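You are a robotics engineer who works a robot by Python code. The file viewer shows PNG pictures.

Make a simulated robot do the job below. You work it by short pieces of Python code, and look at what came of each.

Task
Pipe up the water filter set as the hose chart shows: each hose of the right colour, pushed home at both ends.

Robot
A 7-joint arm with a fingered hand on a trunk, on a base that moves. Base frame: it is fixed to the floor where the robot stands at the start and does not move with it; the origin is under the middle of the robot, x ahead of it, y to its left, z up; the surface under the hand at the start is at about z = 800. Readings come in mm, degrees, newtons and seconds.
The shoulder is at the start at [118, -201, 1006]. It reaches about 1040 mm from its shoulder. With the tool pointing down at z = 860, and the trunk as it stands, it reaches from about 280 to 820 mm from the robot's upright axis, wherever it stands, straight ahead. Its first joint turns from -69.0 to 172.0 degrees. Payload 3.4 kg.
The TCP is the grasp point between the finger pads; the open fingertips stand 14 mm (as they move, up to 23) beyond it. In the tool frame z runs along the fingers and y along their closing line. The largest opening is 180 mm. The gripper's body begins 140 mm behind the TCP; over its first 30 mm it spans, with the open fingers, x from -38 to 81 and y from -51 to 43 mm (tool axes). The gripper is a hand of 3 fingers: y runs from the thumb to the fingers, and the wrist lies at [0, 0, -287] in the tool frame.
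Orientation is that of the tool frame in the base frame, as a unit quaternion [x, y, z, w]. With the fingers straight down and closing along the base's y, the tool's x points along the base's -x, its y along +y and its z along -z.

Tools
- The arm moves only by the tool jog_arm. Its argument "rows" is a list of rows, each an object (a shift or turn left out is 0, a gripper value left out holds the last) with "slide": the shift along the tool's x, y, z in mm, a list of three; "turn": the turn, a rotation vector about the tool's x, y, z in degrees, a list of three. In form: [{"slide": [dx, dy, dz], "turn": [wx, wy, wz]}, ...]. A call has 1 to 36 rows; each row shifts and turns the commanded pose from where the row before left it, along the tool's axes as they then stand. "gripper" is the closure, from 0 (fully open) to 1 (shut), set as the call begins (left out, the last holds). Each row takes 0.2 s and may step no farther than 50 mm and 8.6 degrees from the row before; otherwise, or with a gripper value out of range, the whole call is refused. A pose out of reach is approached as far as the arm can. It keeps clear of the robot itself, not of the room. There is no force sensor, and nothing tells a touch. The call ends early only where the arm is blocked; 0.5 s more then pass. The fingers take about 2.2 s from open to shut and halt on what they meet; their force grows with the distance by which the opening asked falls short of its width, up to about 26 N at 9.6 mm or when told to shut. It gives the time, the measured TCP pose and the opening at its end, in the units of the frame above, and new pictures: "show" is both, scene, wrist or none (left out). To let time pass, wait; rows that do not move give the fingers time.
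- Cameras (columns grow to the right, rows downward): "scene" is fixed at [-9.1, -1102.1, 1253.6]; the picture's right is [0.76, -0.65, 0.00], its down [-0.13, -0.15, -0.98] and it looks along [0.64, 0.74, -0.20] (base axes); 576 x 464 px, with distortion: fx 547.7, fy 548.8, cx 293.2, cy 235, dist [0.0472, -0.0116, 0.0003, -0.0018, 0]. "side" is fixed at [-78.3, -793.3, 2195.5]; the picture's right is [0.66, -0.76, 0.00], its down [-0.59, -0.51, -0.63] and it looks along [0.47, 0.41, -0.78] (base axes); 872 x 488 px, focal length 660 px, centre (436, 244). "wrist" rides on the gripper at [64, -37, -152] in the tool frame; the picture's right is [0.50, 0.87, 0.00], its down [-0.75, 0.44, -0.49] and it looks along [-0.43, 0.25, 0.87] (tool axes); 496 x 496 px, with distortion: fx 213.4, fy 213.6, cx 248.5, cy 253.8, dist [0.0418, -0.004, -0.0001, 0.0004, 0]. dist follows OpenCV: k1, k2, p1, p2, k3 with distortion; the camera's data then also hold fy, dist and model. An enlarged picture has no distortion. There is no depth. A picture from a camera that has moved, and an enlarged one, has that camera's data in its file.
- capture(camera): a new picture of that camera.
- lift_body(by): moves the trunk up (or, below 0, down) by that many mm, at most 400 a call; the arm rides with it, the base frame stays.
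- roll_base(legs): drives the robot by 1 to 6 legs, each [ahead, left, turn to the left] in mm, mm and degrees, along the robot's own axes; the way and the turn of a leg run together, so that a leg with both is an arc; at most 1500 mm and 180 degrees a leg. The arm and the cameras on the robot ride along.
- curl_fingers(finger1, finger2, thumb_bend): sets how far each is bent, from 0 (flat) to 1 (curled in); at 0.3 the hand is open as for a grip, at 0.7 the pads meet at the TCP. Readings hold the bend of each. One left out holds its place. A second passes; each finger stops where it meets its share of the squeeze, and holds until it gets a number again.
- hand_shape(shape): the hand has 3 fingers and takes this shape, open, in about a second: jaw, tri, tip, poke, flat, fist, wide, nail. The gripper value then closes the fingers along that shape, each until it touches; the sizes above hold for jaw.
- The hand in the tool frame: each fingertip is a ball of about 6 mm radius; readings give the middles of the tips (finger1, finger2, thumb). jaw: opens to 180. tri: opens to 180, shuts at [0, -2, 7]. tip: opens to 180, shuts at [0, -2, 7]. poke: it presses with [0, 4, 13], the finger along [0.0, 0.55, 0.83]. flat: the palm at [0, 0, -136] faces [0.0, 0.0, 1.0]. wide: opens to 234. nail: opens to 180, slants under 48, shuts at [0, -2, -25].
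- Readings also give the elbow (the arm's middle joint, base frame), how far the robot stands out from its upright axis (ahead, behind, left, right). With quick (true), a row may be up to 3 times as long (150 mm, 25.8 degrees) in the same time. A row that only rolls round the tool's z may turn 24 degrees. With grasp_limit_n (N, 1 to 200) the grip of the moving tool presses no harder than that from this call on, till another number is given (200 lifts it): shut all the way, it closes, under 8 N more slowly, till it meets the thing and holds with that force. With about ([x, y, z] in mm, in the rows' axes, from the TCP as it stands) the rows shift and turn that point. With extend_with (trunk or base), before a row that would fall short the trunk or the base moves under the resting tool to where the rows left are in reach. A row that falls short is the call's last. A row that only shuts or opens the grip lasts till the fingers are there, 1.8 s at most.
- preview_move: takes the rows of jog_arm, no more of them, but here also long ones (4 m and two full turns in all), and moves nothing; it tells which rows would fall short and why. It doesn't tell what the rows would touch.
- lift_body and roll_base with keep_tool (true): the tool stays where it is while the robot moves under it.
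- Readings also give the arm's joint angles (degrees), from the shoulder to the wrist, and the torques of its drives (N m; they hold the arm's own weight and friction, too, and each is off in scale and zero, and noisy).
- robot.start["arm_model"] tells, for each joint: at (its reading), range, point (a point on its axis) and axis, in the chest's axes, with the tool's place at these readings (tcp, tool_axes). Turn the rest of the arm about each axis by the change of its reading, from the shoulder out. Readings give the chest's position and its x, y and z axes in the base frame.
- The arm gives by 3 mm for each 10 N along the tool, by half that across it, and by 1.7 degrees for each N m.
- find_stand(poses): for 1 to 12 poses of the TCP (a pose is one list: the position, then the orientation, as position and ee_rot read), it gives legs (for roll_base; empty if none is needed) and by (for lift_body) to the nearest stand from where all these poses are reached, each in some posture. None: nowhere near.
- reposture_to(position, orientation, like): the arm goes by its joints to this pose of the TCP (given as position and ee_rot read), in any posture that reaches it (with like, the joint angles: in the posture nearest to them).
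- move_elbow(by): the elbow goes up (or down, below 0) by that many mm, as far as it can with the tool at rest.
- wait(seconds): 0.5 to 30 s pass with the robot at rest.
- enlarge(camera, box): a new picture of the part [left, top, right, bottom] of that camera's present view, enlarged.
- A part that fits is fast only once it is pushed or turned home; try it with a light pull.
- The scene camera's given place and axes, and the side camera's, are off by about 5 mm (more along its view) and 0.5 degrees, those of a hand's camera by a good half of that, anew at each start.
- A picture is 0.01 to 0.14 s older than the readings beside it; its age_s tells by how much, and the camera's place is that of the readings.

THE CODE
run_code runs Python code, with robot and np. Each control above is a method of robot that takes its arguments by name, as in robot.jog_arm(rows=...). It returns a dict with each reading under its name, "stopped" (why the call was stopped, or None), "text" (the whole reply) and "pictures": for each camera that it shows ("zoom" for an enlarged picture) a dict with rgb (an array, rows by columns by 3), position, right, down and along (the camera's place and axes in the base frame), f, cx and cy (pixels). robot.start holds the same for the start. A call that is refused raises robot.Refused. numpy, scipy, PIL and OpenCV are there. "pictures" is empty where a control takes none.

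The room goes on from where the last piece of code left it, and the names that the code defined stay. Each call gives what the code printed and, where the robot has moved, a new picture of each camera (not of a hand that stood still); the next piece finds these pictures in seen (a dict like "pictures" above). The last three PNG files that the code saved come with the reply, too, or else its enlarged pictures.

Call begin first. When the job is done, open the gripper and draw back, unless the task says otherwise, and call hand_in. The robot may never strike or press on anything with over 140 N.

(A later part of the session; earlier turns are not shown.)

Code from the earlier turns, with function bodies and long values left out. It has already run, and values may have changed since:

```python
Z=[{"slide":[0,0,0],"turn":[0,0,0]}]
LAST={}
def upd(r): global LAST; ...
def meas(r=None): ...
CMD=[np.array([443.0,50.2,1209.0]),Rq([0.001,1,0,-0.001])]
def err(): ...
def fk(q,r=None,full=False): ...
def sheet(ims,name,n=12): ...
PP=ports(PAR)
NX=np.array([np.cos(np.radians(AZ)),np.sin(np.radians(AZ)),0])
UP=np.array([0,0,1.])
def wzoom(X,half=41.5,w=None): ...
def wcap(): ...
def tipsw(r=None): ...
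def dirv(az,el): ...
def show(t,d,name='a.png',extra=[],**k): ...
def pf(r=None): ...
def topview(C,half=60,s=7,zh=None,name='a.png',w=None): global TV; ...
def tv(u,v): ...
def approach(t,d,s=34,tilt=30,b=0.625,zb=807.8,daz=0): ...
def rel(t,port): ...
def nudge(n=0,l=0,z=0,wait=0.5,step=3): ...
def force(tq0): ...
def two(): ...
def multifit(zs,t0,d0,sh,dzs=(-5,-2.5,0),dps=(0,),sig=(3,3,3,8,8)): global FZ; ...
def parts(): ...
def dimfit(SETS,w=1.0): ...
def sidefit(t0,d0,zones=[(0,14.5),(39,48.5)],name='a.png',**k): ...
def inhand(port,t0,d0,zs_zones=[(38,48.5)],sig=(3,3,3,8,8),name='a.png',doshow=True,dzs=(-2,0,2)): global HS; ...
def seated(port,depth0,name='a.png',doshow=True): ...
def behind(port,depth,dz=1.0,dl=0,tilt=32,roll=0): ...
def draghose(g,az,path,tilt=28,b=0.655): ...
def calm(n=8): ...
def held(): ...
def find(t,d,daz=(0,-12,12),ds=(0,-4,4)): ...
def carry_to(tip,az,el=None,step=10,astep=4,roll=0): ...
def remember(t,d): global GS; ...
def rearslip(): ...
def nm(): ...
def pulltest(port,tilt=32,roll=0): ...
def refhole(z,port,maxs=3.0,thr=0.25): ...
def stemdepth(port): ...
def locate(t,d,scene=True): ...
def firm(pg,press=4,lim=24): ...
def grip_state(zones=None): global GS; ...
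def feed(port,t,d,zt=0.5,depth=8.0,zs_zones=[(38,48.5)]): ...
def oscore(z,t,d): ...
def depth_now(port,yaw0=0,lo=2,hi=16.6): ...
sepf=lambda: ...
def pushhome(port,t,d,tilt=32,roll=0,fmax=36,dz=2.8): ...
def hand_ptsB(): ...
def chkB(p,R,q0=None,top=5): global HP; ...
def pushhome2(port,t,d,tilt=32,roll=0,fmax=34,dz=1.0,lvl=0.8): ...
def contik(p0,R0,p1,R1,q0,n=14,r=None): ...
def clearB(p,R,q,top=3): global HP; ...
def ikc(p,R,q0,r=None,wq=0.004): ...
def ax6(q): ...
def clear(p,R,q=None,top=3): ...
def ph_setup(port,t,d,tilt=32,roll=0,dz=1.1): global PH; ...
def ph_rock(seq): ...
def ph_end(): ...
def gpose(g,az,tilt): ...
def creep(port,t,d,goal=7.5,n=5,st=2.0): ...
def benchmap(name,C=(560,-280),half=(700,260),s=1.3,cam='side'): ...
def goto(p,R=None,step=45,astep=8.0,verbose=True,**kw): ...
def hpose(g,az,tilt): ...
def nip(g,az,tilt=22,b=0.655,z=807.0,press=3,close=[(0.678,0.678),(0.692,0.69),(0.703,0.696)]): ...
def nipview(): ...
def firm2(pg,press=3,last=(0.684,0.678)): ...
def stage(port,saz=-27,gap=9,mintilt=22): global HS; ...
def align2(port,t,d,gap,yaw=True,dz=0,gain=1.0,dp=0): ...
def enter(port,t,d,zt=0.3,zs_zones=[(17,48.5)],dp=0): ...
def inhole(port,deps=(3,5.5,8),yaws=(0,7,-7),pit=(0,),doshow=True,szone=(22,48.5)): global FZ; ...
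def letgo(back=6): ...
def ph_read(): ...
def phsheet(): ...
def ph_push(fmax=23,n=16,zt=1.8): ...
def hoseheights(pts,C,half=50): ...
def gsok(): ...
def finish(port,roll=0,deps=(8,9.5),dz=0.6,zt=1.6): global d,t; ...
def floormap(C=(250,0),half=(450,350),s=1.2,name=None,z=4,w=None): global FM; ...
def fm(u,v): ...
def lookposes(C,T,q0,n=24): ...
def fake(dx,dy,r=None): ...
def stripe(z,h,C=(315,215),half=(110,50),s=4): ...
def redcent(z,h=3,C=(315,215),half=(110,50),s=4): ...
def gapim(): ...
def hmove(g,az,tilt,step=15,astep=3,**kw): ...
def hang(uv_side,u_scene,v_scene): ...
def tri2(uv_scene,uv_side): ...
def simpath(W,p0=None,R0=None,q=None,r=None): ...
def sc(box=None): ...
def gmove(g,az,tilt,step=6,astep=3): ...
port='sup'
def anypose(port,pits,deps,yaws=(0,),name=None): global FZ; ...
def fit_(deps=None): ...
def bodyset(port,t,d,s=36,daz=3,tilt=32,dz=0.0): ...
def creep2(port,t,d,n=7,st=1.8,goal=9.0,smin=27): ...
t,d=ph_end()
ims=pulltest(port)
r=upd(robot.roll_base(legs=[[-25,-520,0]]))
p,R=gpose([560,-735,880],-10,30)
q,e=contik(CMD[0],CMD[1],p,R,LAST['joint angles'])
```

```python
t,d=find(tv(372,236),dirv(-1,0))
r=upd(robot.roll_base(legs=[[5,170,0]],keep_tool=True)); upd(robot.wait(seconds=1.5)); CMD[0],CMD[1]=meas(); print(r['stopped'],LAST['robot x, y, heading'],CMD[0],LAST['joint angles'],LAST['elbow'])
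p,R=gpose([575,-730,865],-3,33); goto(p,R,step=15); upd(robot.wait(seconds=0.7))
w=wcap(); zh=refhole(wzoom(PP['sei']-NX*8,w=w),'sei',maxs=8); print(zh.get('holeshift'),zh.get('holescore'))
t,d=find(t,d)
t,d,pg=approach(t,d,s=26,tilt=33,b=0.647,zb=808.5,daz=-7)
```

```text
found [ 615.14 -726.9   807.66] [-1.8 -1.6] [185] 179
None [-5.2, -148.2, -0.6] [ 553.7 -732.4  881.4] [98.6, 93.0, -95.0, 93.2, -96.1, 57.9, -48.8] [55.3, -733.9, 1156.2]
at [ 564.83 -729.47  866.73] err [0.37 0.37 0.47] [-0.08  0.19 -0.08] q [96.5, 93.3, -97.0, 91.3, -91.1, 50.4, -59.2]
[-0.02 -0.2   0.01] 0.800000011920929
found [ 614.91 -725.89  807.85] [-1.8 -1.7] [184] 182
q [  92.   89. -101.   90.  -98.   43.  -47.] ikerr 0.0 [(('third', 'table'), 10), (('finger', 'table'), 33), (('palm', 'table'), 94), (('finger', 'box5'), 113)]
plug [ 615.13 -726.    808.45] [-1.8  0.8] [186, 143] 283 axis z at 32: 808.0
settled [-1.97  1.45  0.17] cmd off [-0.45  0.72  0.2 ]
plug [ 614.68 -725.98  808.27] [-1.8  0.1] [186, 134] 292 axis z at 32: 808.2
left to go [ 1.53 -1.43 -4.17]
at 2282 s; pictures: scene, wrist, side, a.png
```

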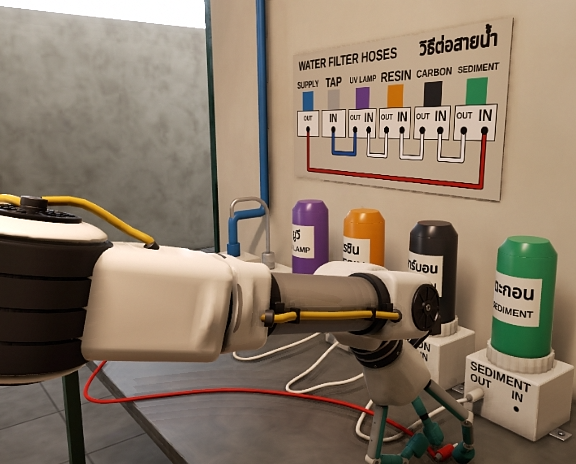

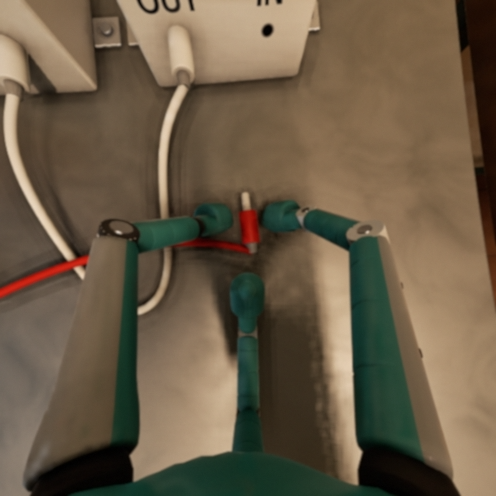

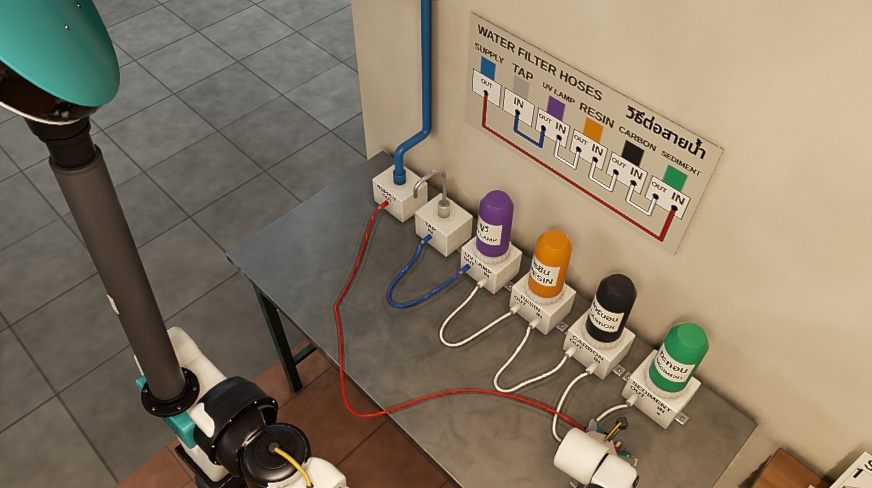

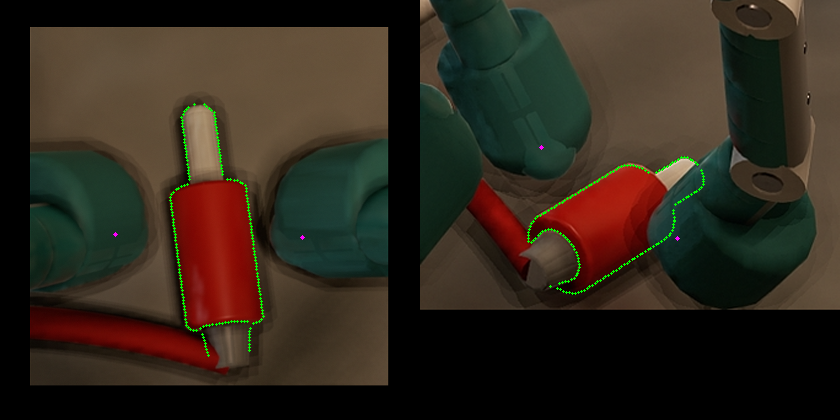

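```python
port='sei'
goto(CMD[0]-4.5*d,step=3,verbose=False); pg=pg-4.5*d; upd(robot.wait(seconds=0.5))
firm2(pg,press=1.8,last=(0.679,0.679)); print(gsok(),sepf())
if sepf()>20.5:
    carry_to([665,-775,822],-24,step=5); print(pf()); print(grip_state(),gsok())
```

```text
off [ 1.57 -0.01 -0.23]
pressed [-1.1  0.4 -1.3] bend [0.66, 0.74, 0.66] f1(f,s,z) [ 7.7 14.3  7.7] th [  7.6 -12.7   7. ] [807.86 808.31]
bend [0.67, 0.74, 0.66] f1(f,s,z) [ 7.7 10.   7.3] th [  7.6 -12.7   7. ] [808.01 808.11]
bend [0.66, 0.74, 0.68] f1(f,s,z) [ 7.9 12.5  8.9] th [  7.5 -12.3   7.5] [807.46 808.38]
1 bend [0.66, 0.74, 0.68] f1(f,s,z) [ 8.7 10.9  9. ] th [  7.3 -12.5   7.8]
tip f,l,z [31.1  3.2 -1.7] yaw 4.1 pitch -1.4 inl 106
True 23.49489306211033
q [  93.   79.  -97.   81. -109.   53.  -22.] ikerr 0.0 [(('third', 'table'), 25), (('finger', 'table'), 48), (('finger', 'box5'), 49)]
bend [0.66, 0.74, 0.68] f1(f,s,z) [ 8.7 10.9  9. ] th [  7.3 -12.5   7.8]
tip f,l,z [31.2  3.1 -1.7] yaw 4.1 pitch -0.8 inl 111 True
at 2299 s; pictures: scene, wrist, side, g.png
```

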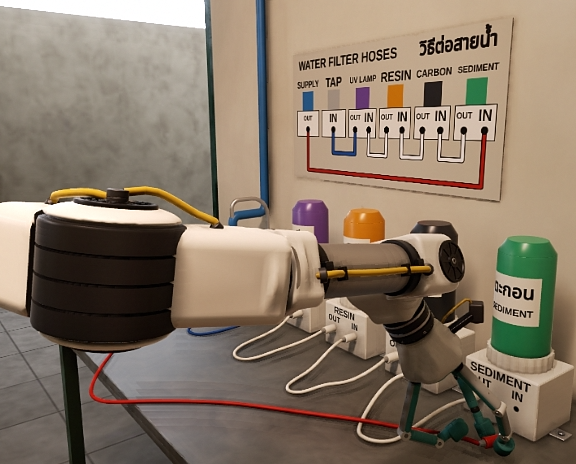

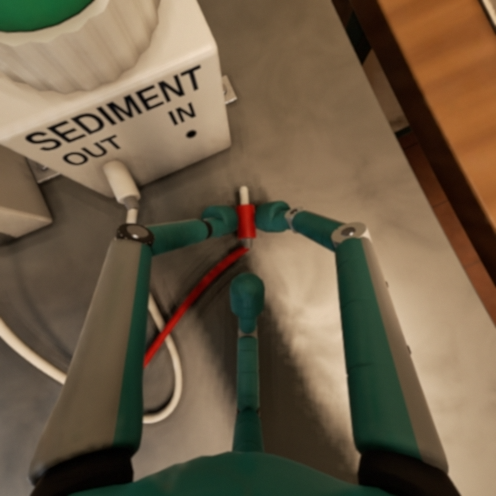

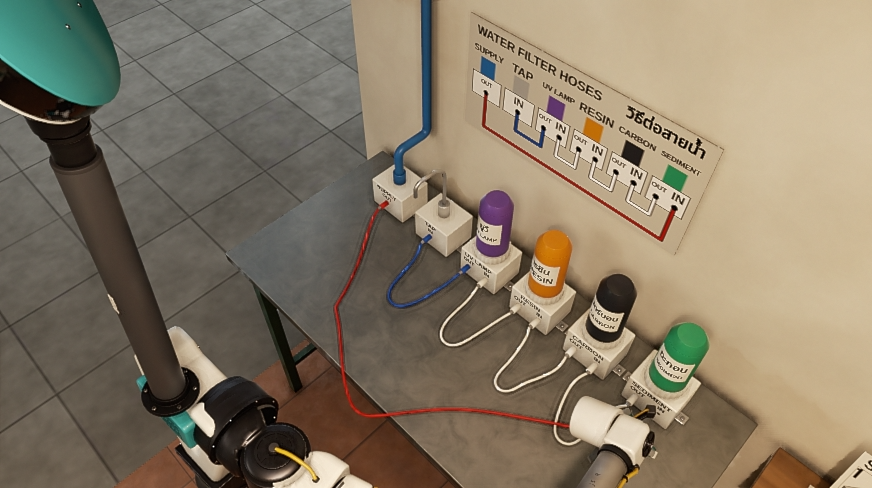

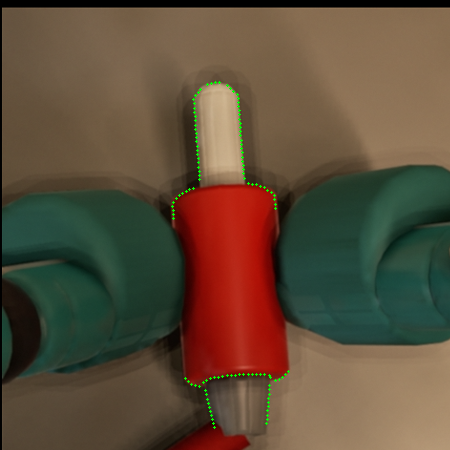

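```python
t,d=stage('sei',saz=-30)
```

```text
q [  94.   75.  -95.   82. -114.   60.  -11.] ikerr 0.0 [(('finger', 'box5'), 29), (('finger', 'ring5'), 34), (('finger', 'can5'), 40)]
bend [0.66, 0.74, 0.68] f1(f,s,z) [ 8.7 10.9  9. ] th [  7.3 -12.5   7.8]
tip f,l,z [31.5  3.4 -1.9] yaw 4.9 pitch 0.4 inl 122
tip [ 679.96 -754.87  839.81] az,pitch [-29.2  -0.4] {'n': [122, 65], 'inl': 181, 'shift': array([-0.28,  1.33,  0.01, -0.  ]), 'sd': array([0.54, 0.33, 0.37, 0.16, 0.42])} axis over balls -1.1476033504847676
predicted [-6.22 -2.13  2.39] [-4.1  0.2]
tip n,l,z [-7.21 -1.75  1.43] yaw,pitch [-1.3  3.7] n [112, 64] 160 sd [0.1  0.09 0.53 0.17 0.72] holeshift [-0.07  0.6  -0.05]
bend [0.66, 0.74, 0.68] f1(f,s,z) [ 8.7 10.9  9. ] th [  7.3 -12.5   7.8]
q [ 91.  75. -95.  67. -88.  47. -59.] ikerr 0.0 [(('finger', 'box5'), 8), (('finger', 'ring5'), 12), (('finger', 'can5'), 18), (('camera', 'can5'), 41)]
tilt 33.36839376202125
at 2304 s; pictures: scene, wrist, side, p157.png
```

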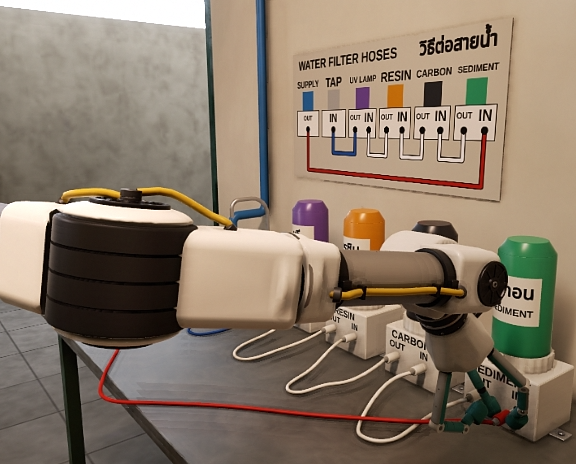

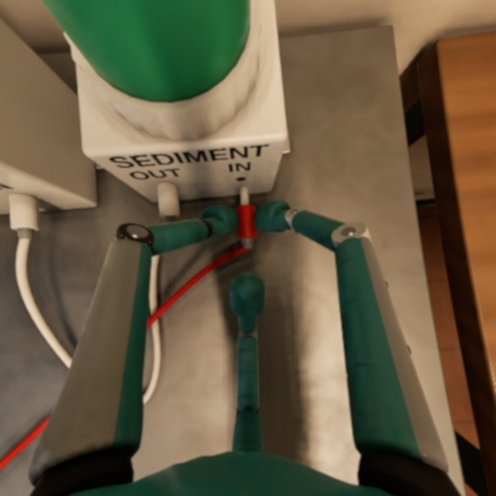

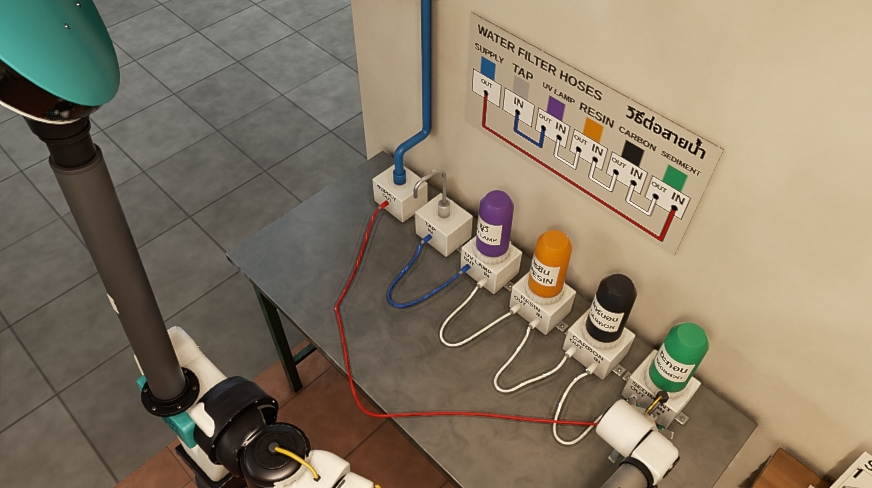

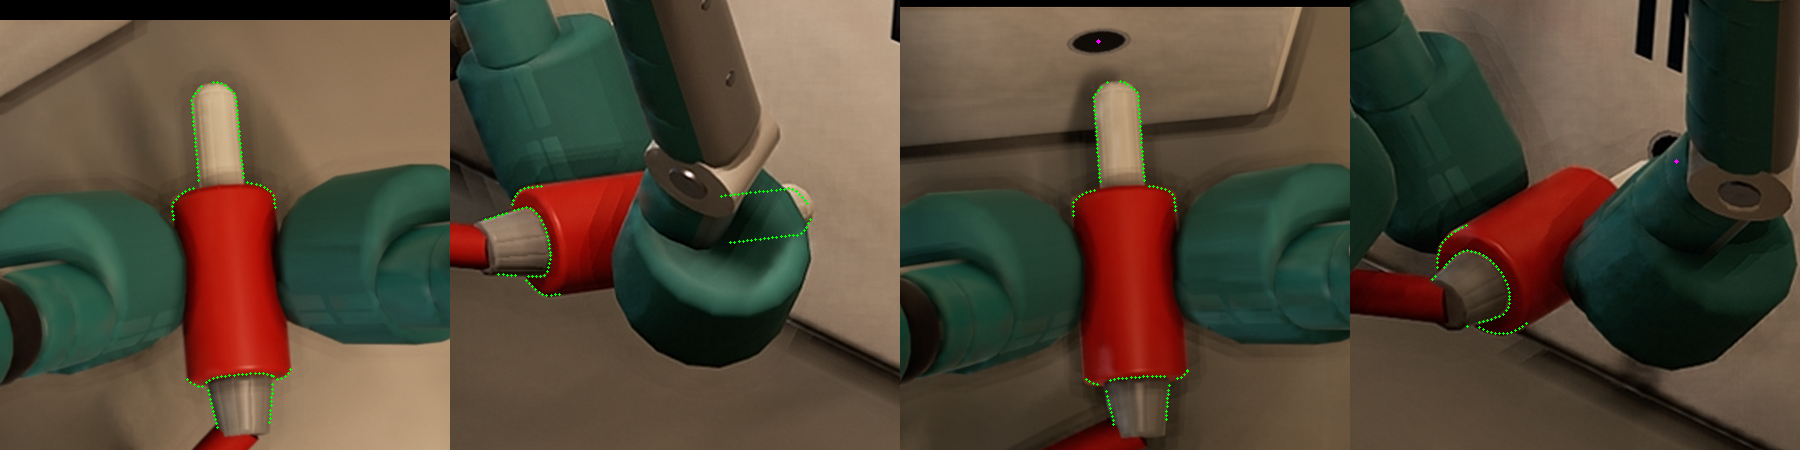

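```python
t,d=enter('sei',t,d)
```

```text
tip n,l,z [-4.25 -0.06  0.47] yaw,pitch [-0.4  3.7] n [115, 101] 195 sd [0.09 0.09 0.3  0.16 0.43] holeshift [ 0.27 -0.6   0.13]
tip n,l,z [-2.96  0.26 -0.44] yaw,pitch [-0.5  4.4] n [109, 102] 188 sd [0.1  0.09 0.31 0.16 0.45] holeshift [1.06 0.26 0.42]
tip n,l,z [-2.93  0.31 -0.54] yaw,pitch [-0.5  4.5] n [110, 103] 190 sd [0.1  0.09 0.31 0.16 0.45] holeshift [1.09 0.22 0.43]
tip n,l,z [-1.84  0.2   0.54] yaw,pitch [-0.6  4.8] n [110, 101] 197 sd [0.1  0.09 0.31 0.16 0.44] holeshift [-0.86 -1.22 -0.3 ]
n 0.7 slip [-0.04 -0.16 -0.17] 54 [ 0.  -0.  -0.2] bend [0.66, 0.74, 0.68] f1(f,s,z) [8.9 9.8 9.1] th [  7.3 -12.5   7.8]
n 2.6 slip [-0.02 -0.    0.21] 52 [-0.3 -0.2 -0.2] bend [0.66, 0.74, 0.68] f1(f,s,z) [8.9 9.8 9.1] th [  7.3 -12.5   7.8]
tip n,l,z [ 2.55 -0.54  0.7 ] yaw,pitch [0.3 6.7] [91, 95] 158 pads [-28.18   0.38   1.79]
at 2310 s; pictures: scene, wrist, side, p158.png
```

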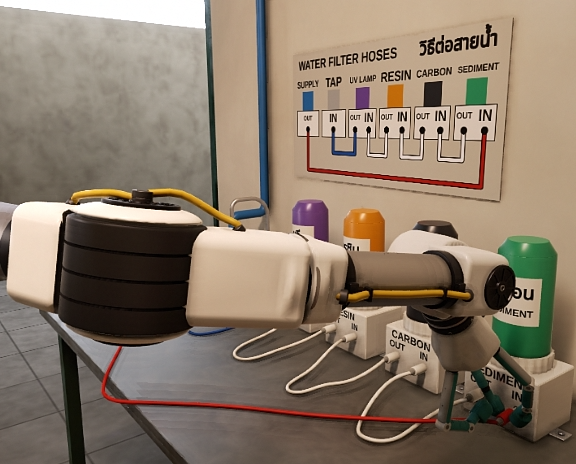

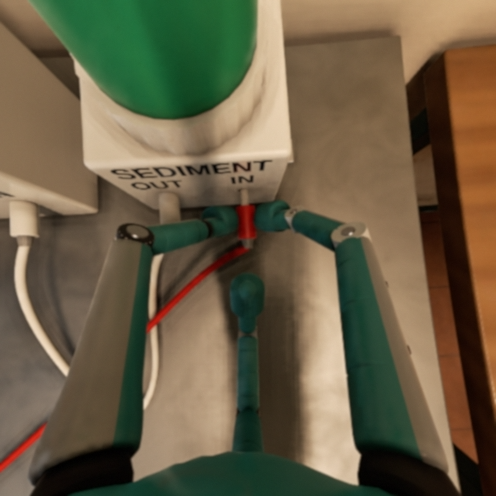

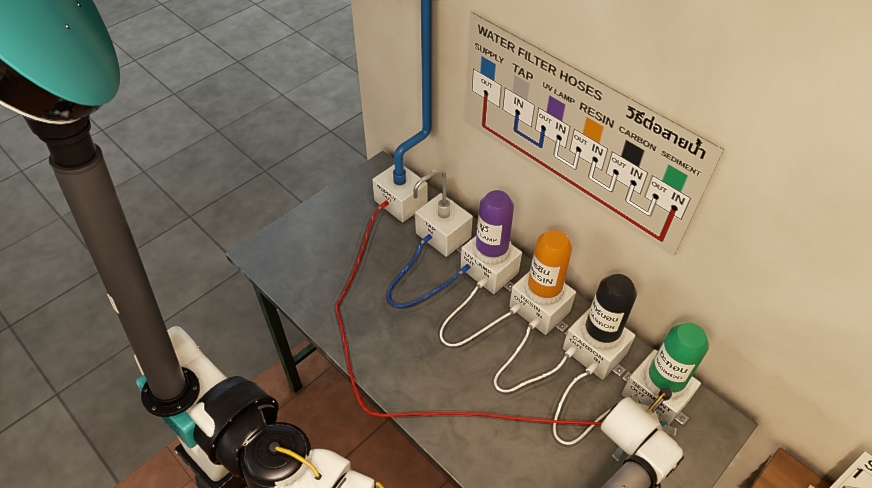

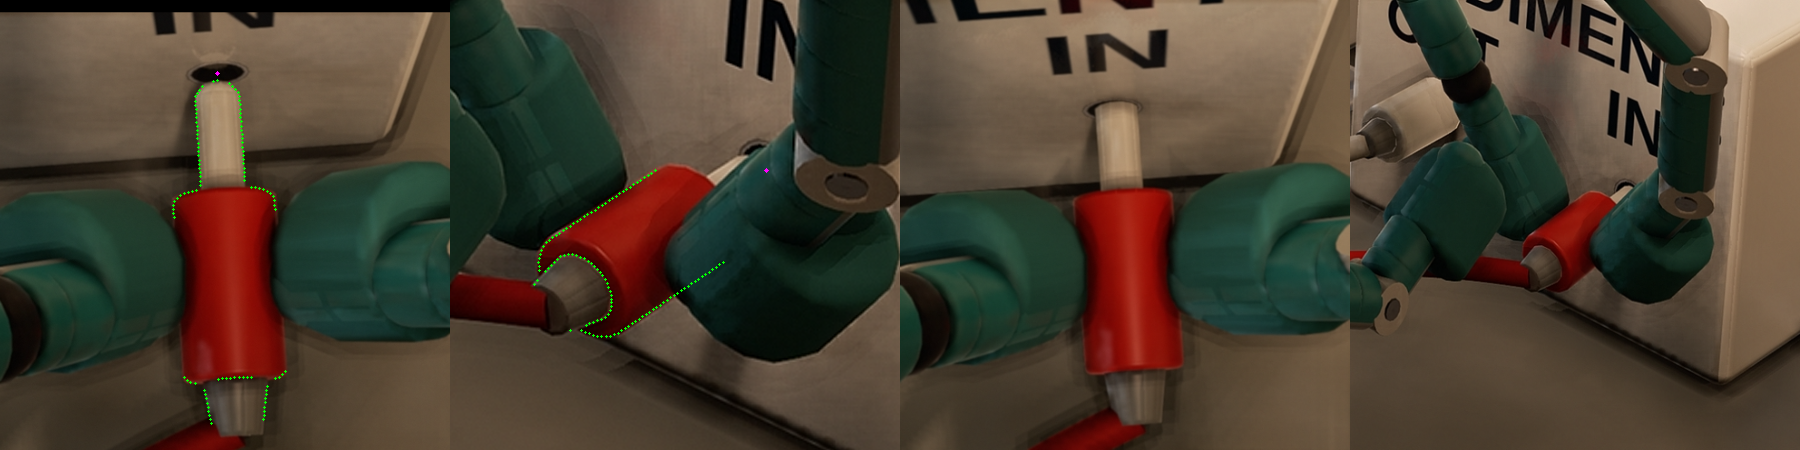

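```python
tq0=np.array(LAST['joint torques'])
nudge(n=1.0,z=1.4); t,d=fit_(); print(force(tq0),pf())
nudge(n=1.0,z=1.0); t,d=fit_(); print(force(tq0),pf())
t,d=creep2(port,t,d,n=4,goal=8,smin=27.5)
```

```text
tip n,l,z [ 2.79 -0.4   0.8 ] yaw,pitch [1.  2.6] [111, 97] 194 pads [-27.3   -0.6    2.49]
[ 0.9 -0.5  0. ] bend [0.66, 0.74, 0.68] f1(f,s,z) [ 9.1 10.6  9. ] th [  7.3 -12.5   7.8]
tip n,l,z [ 3.23 -0.52  0.8 ] yaw,pitch [-0.3  0.3] [111, 96] 187 pads [-26.43  -0.8    4.27]
[ 2.  -0.3 -0. ] bend [0.66, 0.74, 0.68] f1(f,s,z) [ 8.2 11.   8.8] th [  7.  -11.9   8.9]
s 29.7 [ 2.7 -0.8  0.4] bend [0.66, 0.74, 0.68] f1(f,s,z) [ 8.2 11.   8.8] th [  7.  -11.9   8.9]
tip n,l,z [ 4.12 -0.39  0.5 ] yaw,pitch [0.6 2. ] [103, 96] 181 pads [-25.13  -0.81   1.77]
s 29.3 [ 3.  -0.8  0.8] bend [0.66, 0.74, 0.68] f1(f,s,z) [ 8.2 11.   8.8] th [  7.  -11.9   8.9]
tip n,l,z [ 4.82 -0.18  0.61] yaw,pitch [1.7 0.8] [98, 96] 175 pads [-23.16  -1.78   3.77]
s 28.0 [ 4.1  0.5 -0.7] bend [0.66, 0.74, 0.68] f1(f,s,z) [ 7.7 10.8  8.3] th [  7.  -11.9   8.9]
tip n,l,z [ 5.18 -0.14  0.37] yaw,pitch [0.9 0.9] [94, 98] 179 pads [-21.91  -1.37   2.84]
at 2316 s; pictures: scene, wrist, side, p159.png
```

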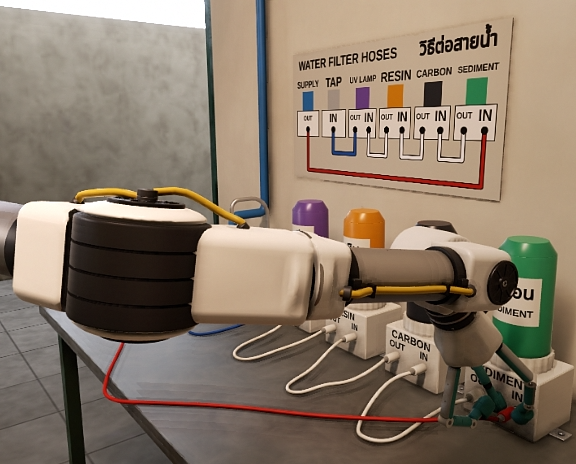

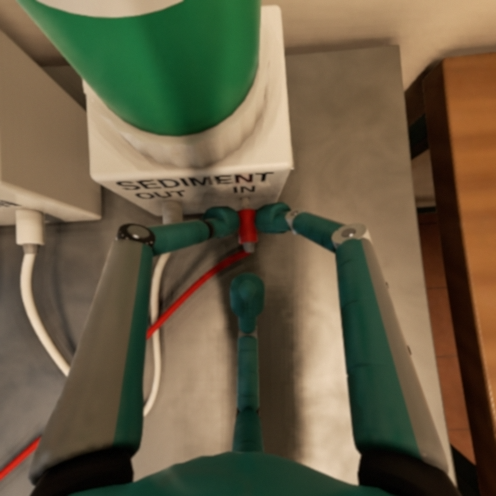

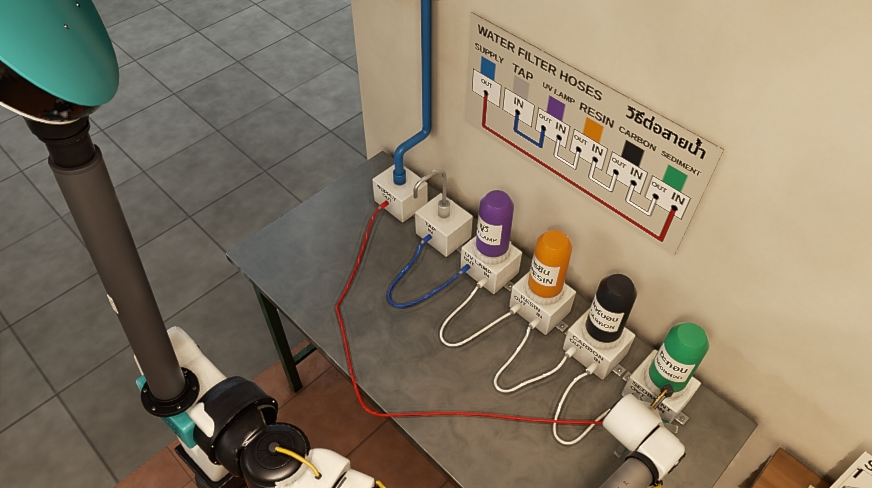

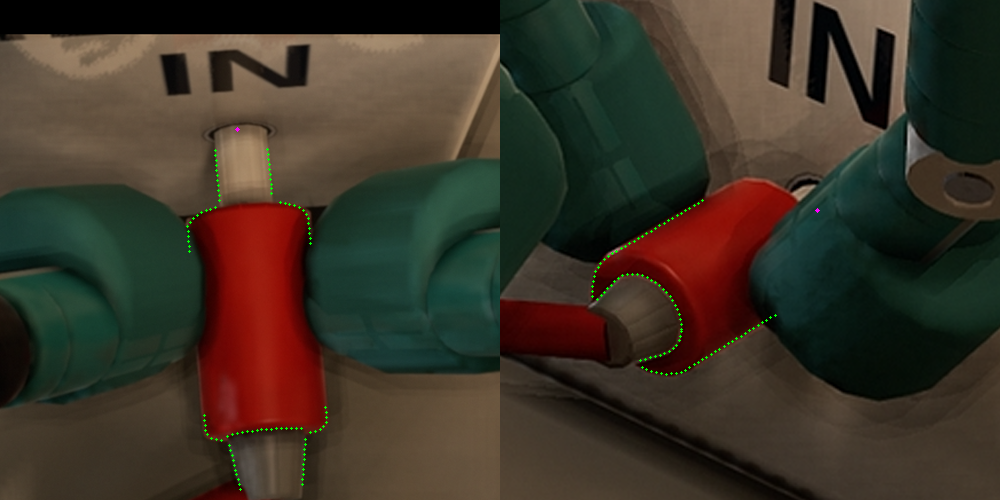

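```python
nudge(n=-0.8,z=-0.8)
upd(robot.curl_fingers(finger1=0.667,thumb_bend=0.667)); print(pf(),sepf()); t,d=fit_()
for k in range(2):
    if rel(t,port)[0]<4.2: break
    nudge(n=-2.5,z=-1.5); t,d=fit_()
if rel(t,port)[0]>4.2:
    upd(robot.curl_fingers(finger1=0.648,thumb_bend=0.648)); t,d=fit_()
    bodyset(port,t,d,s=35,daz=0); t,d=fit_()
    tq0=np.array(LAST['joint torques'])
    for b in [(0.661,0.661),(0.672,0.671),(0.679,0.677)]: upd(robot.curl_fingers(finger1=b[0],thumb_bend=b[1]))
    print(pf(),force(tq0)); t,d=fit_()
show(t,d,size=500,span=30,name=nm(),marks=list(tipsw()[[0,2]]))
```

```text
bend [0.66, 0.74, 0.66] f1(f,s,z) [ 7.1 13.6  7.3] th [  8.2 -13.6   7.5] 27.19577173017894
tip n,l,z [ 4.84 -0.27  0.57] yaw,pitch [-0.5  3.4] [97, 102] 177 pads [-22.69  -0.07   5.12]
tip n,l,z [ 4.87 -0.24  0.64] yaw,pitch [-0.3  3.6] [98, 97] 179 pads [-25.4   -1.21   2.21]
tip n,l,z [ 4.59 -0.44  0.7 ] yaw,pitch [-0.5  3.4] [101, 94] 181 pads [-28.02  -1.11   1.71]
tip n,l,z [ 4.52 -0.49  0.73] yaw,pitch [-0.5  3.4] [101, 102] 190 pads [-26.61  -1.77   2.59]
off [ 0.53  0.84 -0.61]
tip n,l,z [5.22 0.07 0.73] yaw,pitch [-0.3  4. ] [96, 103] 174 pads [-27.84   0.03  -1.28]
bend [0.67, 0.74, 0.67] f1(f,s,z) [ 7.4 10.8  6.4] th [  7.1 -12.9   7.5] [-0.8 -0.4  0.8]
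tip n,l,z [ 4.96 -0.18  0.59] yaw,pitch [-1.  4.] [92, 87] 157 pads [-30.31   1.52  -2.17]
at 2328 s; pictures: scene, wrist, side, p160.png
```

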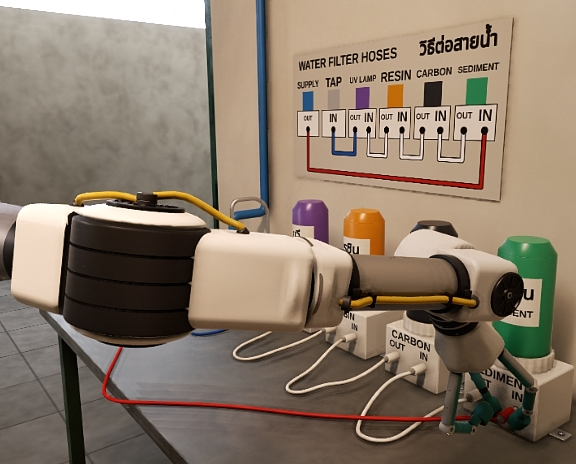

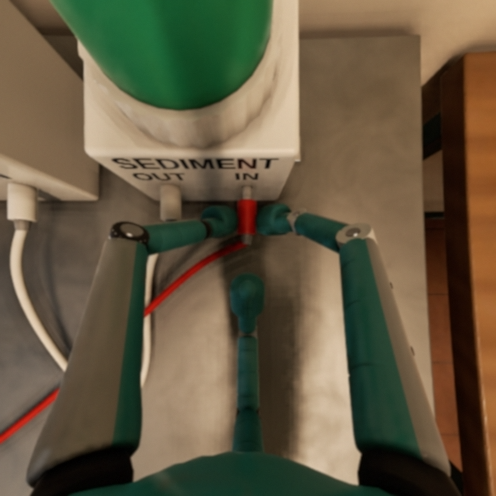

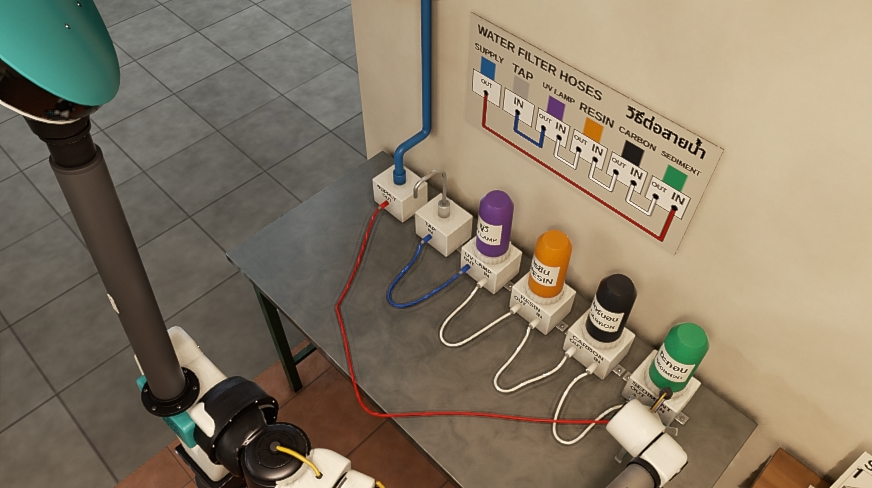

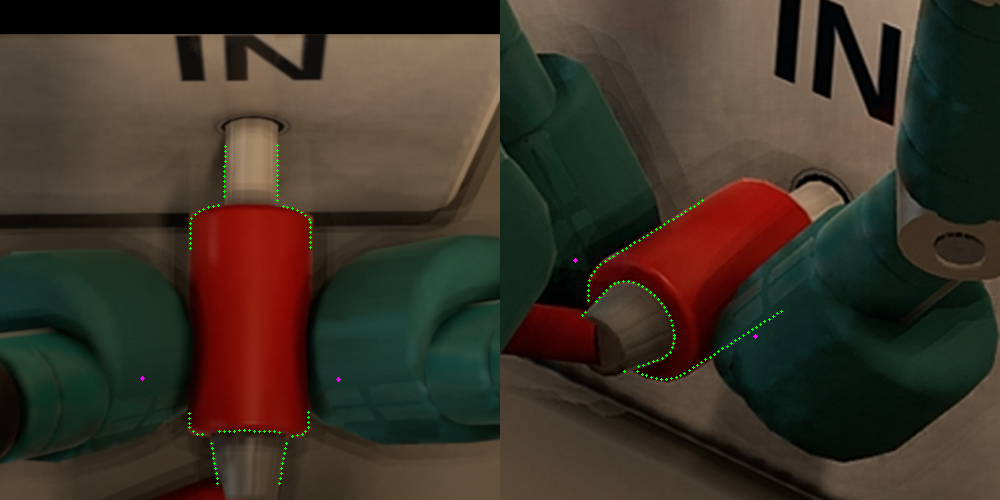

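```python
nudge(n=1.0,l=-0.2,z=2.0); t,d=fit_()
upd(robot.jog_arm(rows=Z,grasp_limit_n=22)); upd(robot.curl_fingers(finger1=0.692,thumb_bend=0.68)); print(pf(),sepf(),force(tq0)); t,d=fit_()
t,d=creep2(port,t,d,n=8,goal=9.8,smin=28)
```

```text
tip n,l,z [ 4.26 -0.14  0.62] yaw,pitch [ 3.  -0.4] [102, 88] 171 pads [-30.48  -1.27  -0.44]
bend [0.67, 0.74, 0.68] f1(f,s,z) [ 4.5 11.6  8. ] th [  6.  -10.5   7.5] 22.187834504520712 [-0.7 -0.7  0.2]
tip n,l,z [ 3.12 -0.63  0.62] yaw,pitch [1.5 0.8] [102, 85] 172 pads [-31.18  -1.5   -1.51]
s 34.3 [ 2.7 -0.7  0.7] bend [0.67, 0.74, 0.68] f1(f,s,z) [ 4.5 11.6  8. ] th [ 5.2 -9.1  7.8]
tip n,l,z [ 4.42 -0.08  0.49] yaw,pitch [2.1 1.5] [105, 85] 154 pads [-29.17  -1.4   -0.94]
s 33.6 [ 3.2 -1.   1. ] bend [0.67, 0.74, 0.68] f1(f,s,z) [ 4.5 11.6  8. ] th [ 5.2 -9.1  7.8]
tip n,l,z [ 4.73 -0.29  0.77] yaw,pitch [1.8 0.8] [101, 85] 153 pads [-28.99  -1.09  -0.74]
s 33.7 [ 4.  -0.3  0.9] bend [0.67, 0.74, 0.68] f1(f,s,z) [ 4.  12.6  8. ] th [ 5.2 -9.1  7.8]
tip n,l,z [ 5.08 -0.15  0.47] yaw,pitch [-0.1  1.4] [100, 86] 163 pads [-28.49  -0.14  -2.56]
s 33.6 [ 2.9 -0.5  0.8] bend [0.67, 0.74, 0.68] f1(f,s,z) [ 4.  12.6  8. ] th [ 5.2 -9.1  7.8]
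tip n,l,z [ 6.92 -0.57  0.89] yaw,pitch [0.1 0.3] [99, 86] 161 pads [-26.53  -1.01  -1.06]
s 33.4 [ 4.6 -0.6  0.1] bend [0.67, 0.74, 0.68] f1(f,s,z) [ 4.  12.6  8. ] th [ 5.2 -9.1  7.8]
tip n,l,z [9.36 0.05 0.29] yaw,pitch [-1.1  1.6] [90, 84] 151 pads [-23.12   0.52  -3.06]
s 32.5 [ 5.9 -0.9  0.2] bend [0.67, 0.74, 0.68] f1(f,s,z) [ 4.  12.6  8. ] th [ 6.  -9.9  6.6]
tip n,l,z [ 8.95 -0.48  0.91] yaw,pitch [-0.9  1.1] [84, 85] 153 pads [-23.2   -1.04  -1.08]
s 32.1 [4.1 1.6 1. ] bend [0.68, 0.74, 0.67] f1(f,s,z) [4.1 8.  8.3] th [  7.5 -13.1   8.1]
tip n,l,z [10.33 -0.27  0.77] yaw,pitch [-1.6 -0.1] [72, 87] 130 pads [-18.54   0.12  -1.54]
at 2339 s; pictures: scene, wrist, side, p161.png
```

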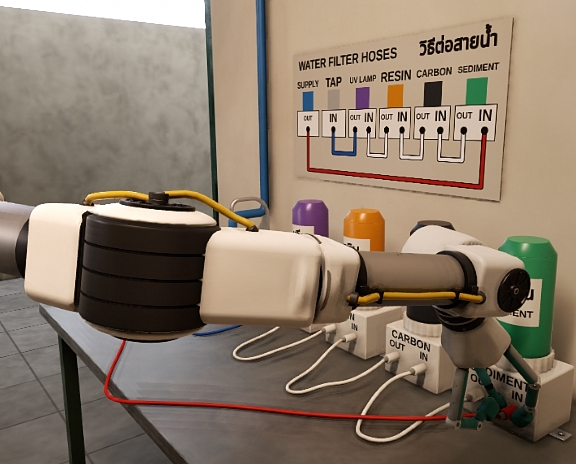

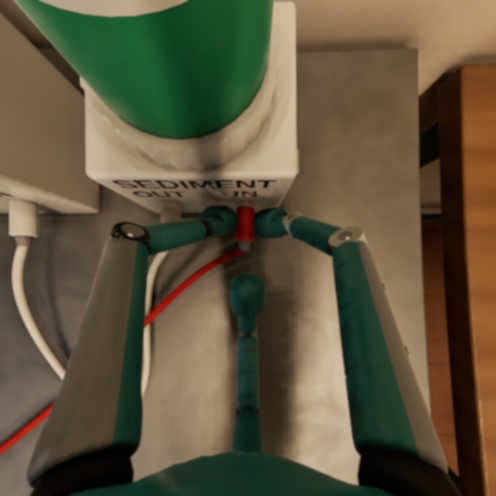

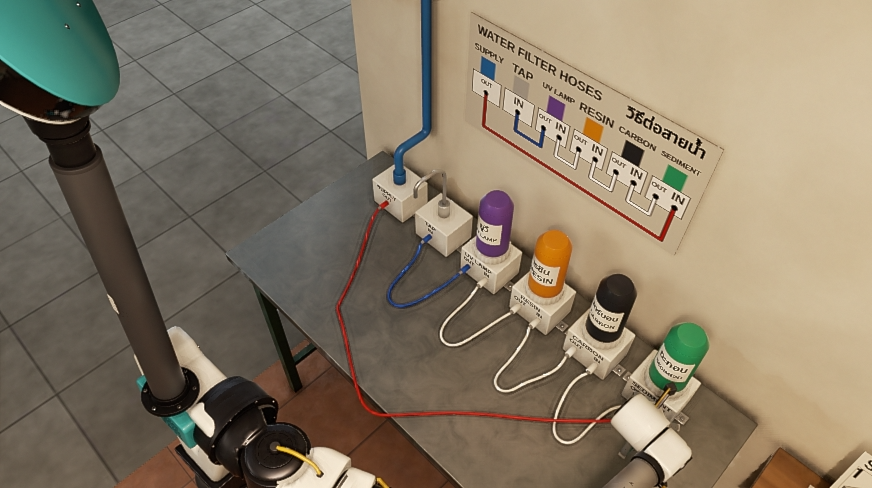

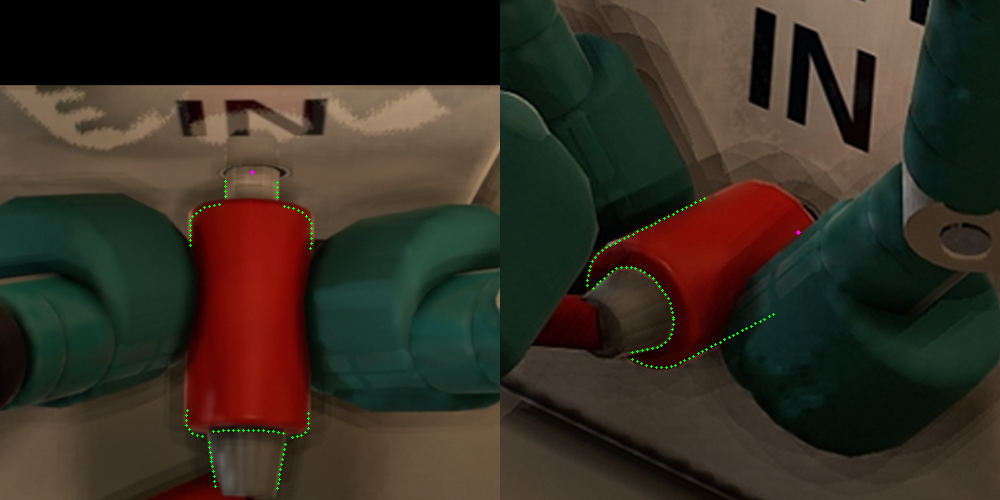

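```python
letgo(8)
t,d=inhole(port,deps=(10,),yaws=(0,-3,3),pit=(0,4),doshow=False)
t,d=ph_setup(port,t,d,tilt=32,dz=0.6); PH['upv']=UP
sheet(PH['ims'],nm())
```

```text
tip n,l,z [ 9.71 -0.79  0.55] yaw,pitch [-0.6 -1.1] [86, 98] 160 pads [-22.71  -0.35   2.34]
tip n,l,z [ 9.79 -0.3   0.31] yaw,pitch [-0.3 -1.5] [81, 97] 161 pads [-36.47   0.12   1.54]
start off [-0.42 -0.88 -0.23] cmd off [-0.14  0.19  0.38]
on ferrule bend [0.68, 0.74, 0.68] f1(f,s,z) [4.1 8.  7.8] th [  6.5 -11.3   8.5] sep 19.6 tips [-40.21   1.03   0.4 ] ferrule [-38.69  -0.09   1.59]
at 2354 s; pictures: scene, wrist, side, p162.png
```

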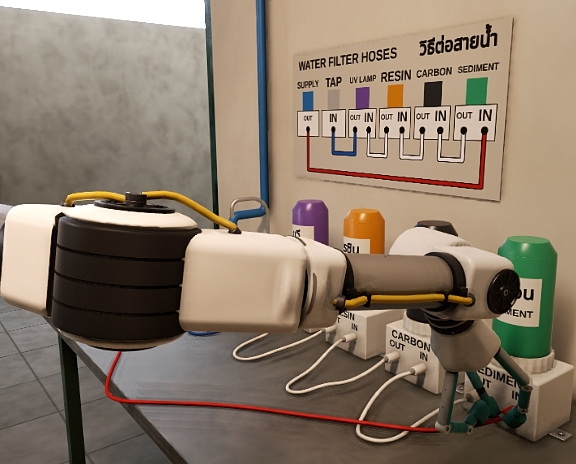

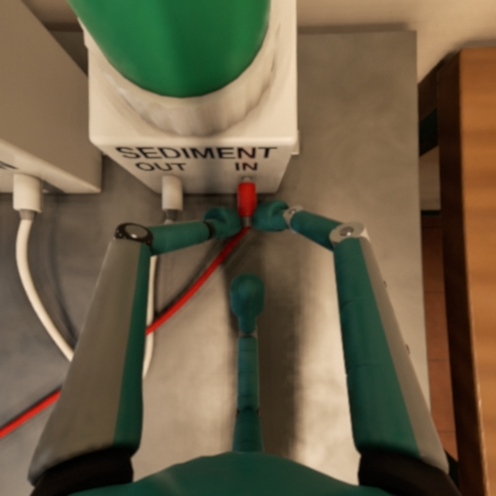

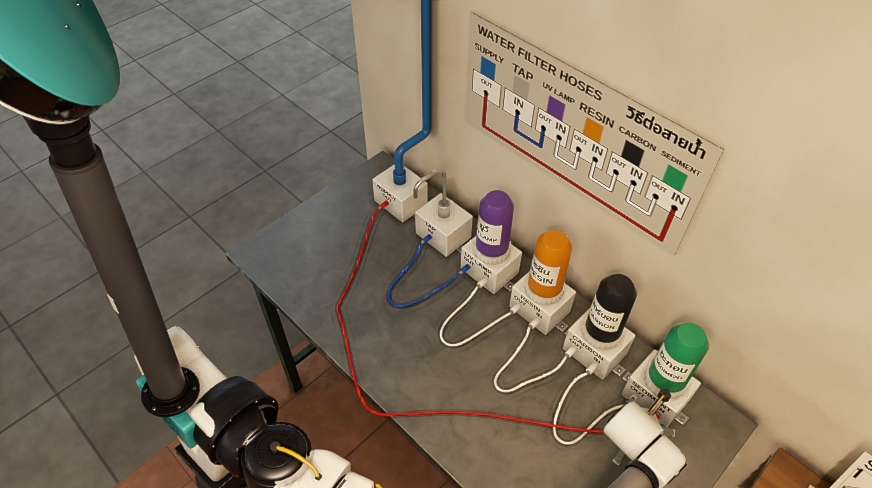

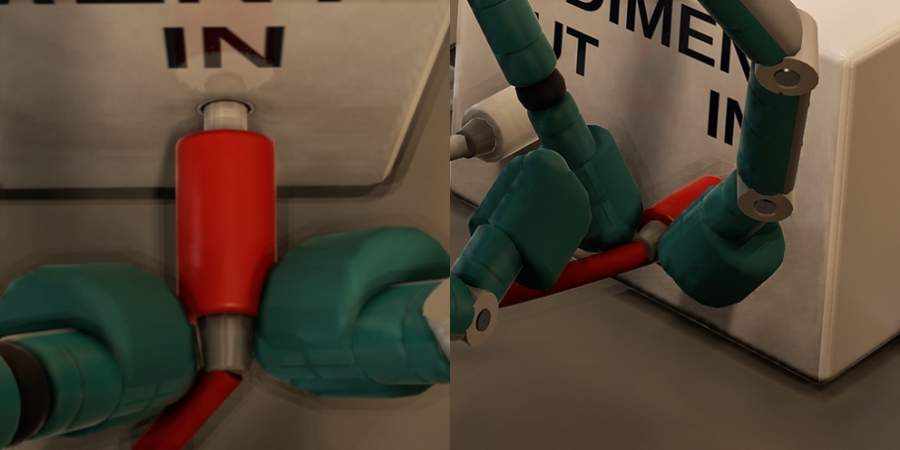

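```python
nudge(n=-1.0)
upd(robot.curl_fingers(finger1=0.702,thumb_bend=0.693)); print(pf(),sepf())
PH['e']*=0.4
st=ph_push(zt=1.9); print(st); phsheet()
```

```text
bend [0.71, 0.74, 0.68] f1(f,s,z) [1.7 4.8 6.4] th [  5.7 -10.8   8.1] 16.20185174601965
cmd [ 1.5  0.  -0.3] pad [-41.7  -1.3   2.2] tips [-44.5   1.8   0. ] F [ 7.3 -1.2 -0.7] sep 15.8 depth 10.4 yaw 2.7
cmd [4.  1.  0.3] pad [-40.8  -1.2   1.2] tips [-43.6   0.8  -1.1] F [11.6 -0.6 -0.2] sep 15.3 depth 11.6 yaw 4.7
cmd [6.5 2.3 0.8] pad [-37.4   1.    1.9] tips [-42.7   3.1  -1.8] F [ 9.5 -0.6  0.7] sep 10.8 depth 11.2 yaw 2.6
cmd [9.  3.3 0.8] pad [-37.    1.5   1.5] tips [-42.2   3.5  -2.2] F [12.  -0.3 -0.5] sep 10.8 depth 11.4 yaw 2.6
cmd [11.5  4.3  1. ] pad [-32.2   1.9   1.8] tips [-40.9   1.4  -1.8] F [12.2 -1.4 -1.3] sep 12.0 depth 12.5 yaw 3.1
cmd [13.   5.5  1. ] pad [-31.8   2.4   1.8] tips [-40.6   2.   -1.8] F [13.7 -0.3 -1.8] sep 12.0 depth 12.7 yaw 3.1
cmd [14.5  6.7  1.1] pad [-32.    3.9   1.5] tips [-40.8   2.9  -1.9] F [15.8  0.1 -1.7] sep 12.7 depth 12.0 yaw 2.9
cmd [16.   7.8  1.2] pad [-31.1   3.8   3.3] tips [-38.7   6.1  -0.9] F [15.8  2.7 -1.7] sep 14.9 depth 13.1 yaw -0.6
cmd [18.5  7.6  1.3] pad [-29.    2.9   2.6] tips [-37.4   4.2  -1. ] F [17.4  2.2 -2. ] sep 13.5 depth 14.7 yaw -2.4
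cmd [21.   6.6  1.4] pad [-26.8   4.1   3.1] tips [-34.6   6.6  -0.8] F [19.7  1.4 -3. ] sep 12.8 depth 17.0 yaw -1.6
cmd [23.5  6.   2. ] pad [-26.2   4.2   3.6] tips [-36.3   4.2  -1. ] F [22.3 -1.6 -2.2] sep 13.7 depth 16.1 yaw 0.9
cmd [26.   6.3  2.2] pad [-23.8   3.7   3.2] tips [-33.6   3.6  -0.8] F [26.2 -2.5 -1.9] sep 14.8 depth 17.9 yaw 0.1
cmd [26.   6.4  2.4] pad [-23.8   3.7   3.3] tips [-33.6   3.6  -0.7] F [27.1 -3.  -2.1] sep 14.8 depth 17.9 yaw -0.1
home
at 2375 s; pictures: scene, wrist, side, p163.png
```

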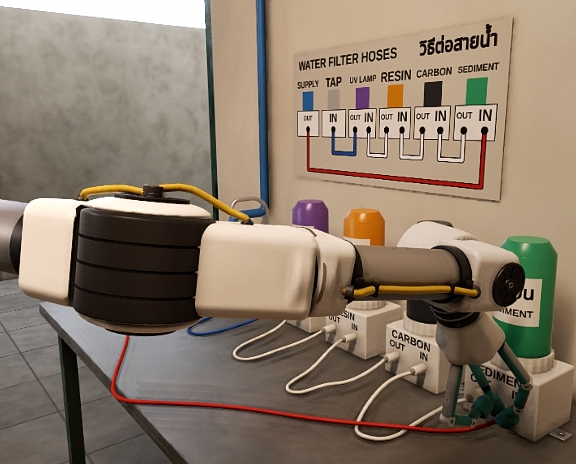

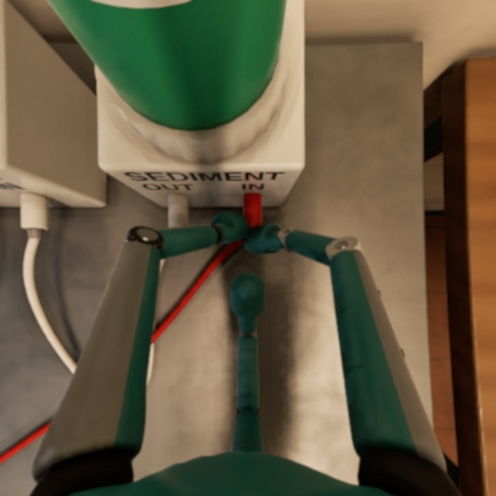

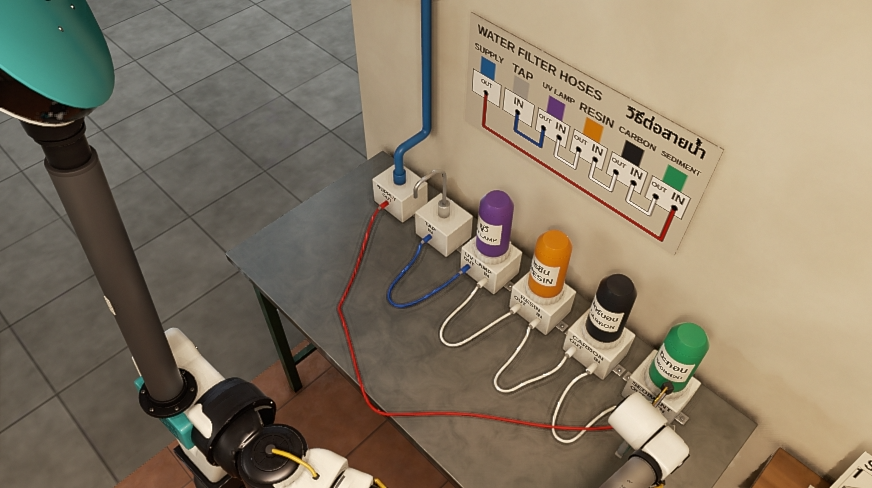

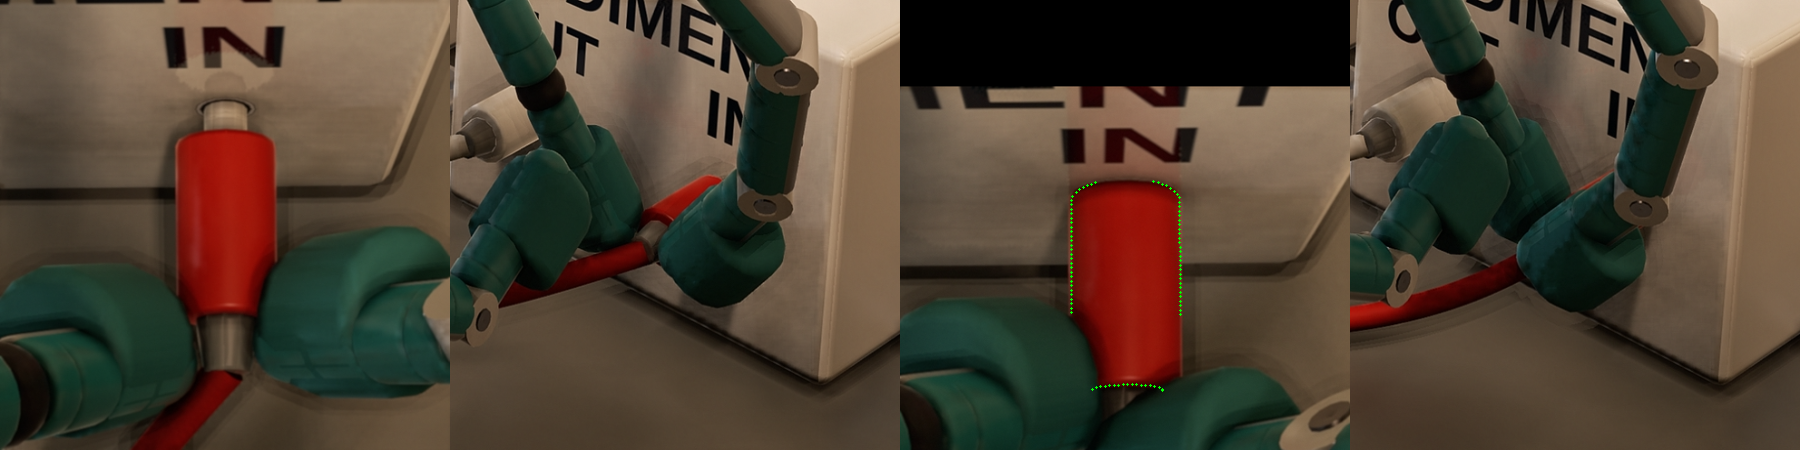

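```python
t,d=ph_end(); ims=pulltest(port); sheet(ims,nm())
```

```text
tip n,l,z [16.01  0.29  0.15] yaw,pitch [ 1.2 -0.1] [56, 67] 118 pads [-34.02   7.26   8.88]
pull [-3.3  0.9 -0.4] bend [0.66, 0.74, 0.68] f1(f,s,z) [ 8.1 11.7 10.7] th [  6.  -10.3   8.3]
tip n,l,z [15.83  0.06  0.43] yaw,pitch [1.3 0.1] [144, 110] 230 wrist shift [-0.    0.16]
at 2393 s; pictures: scene, wrist, side, p164.png, p165.png
```

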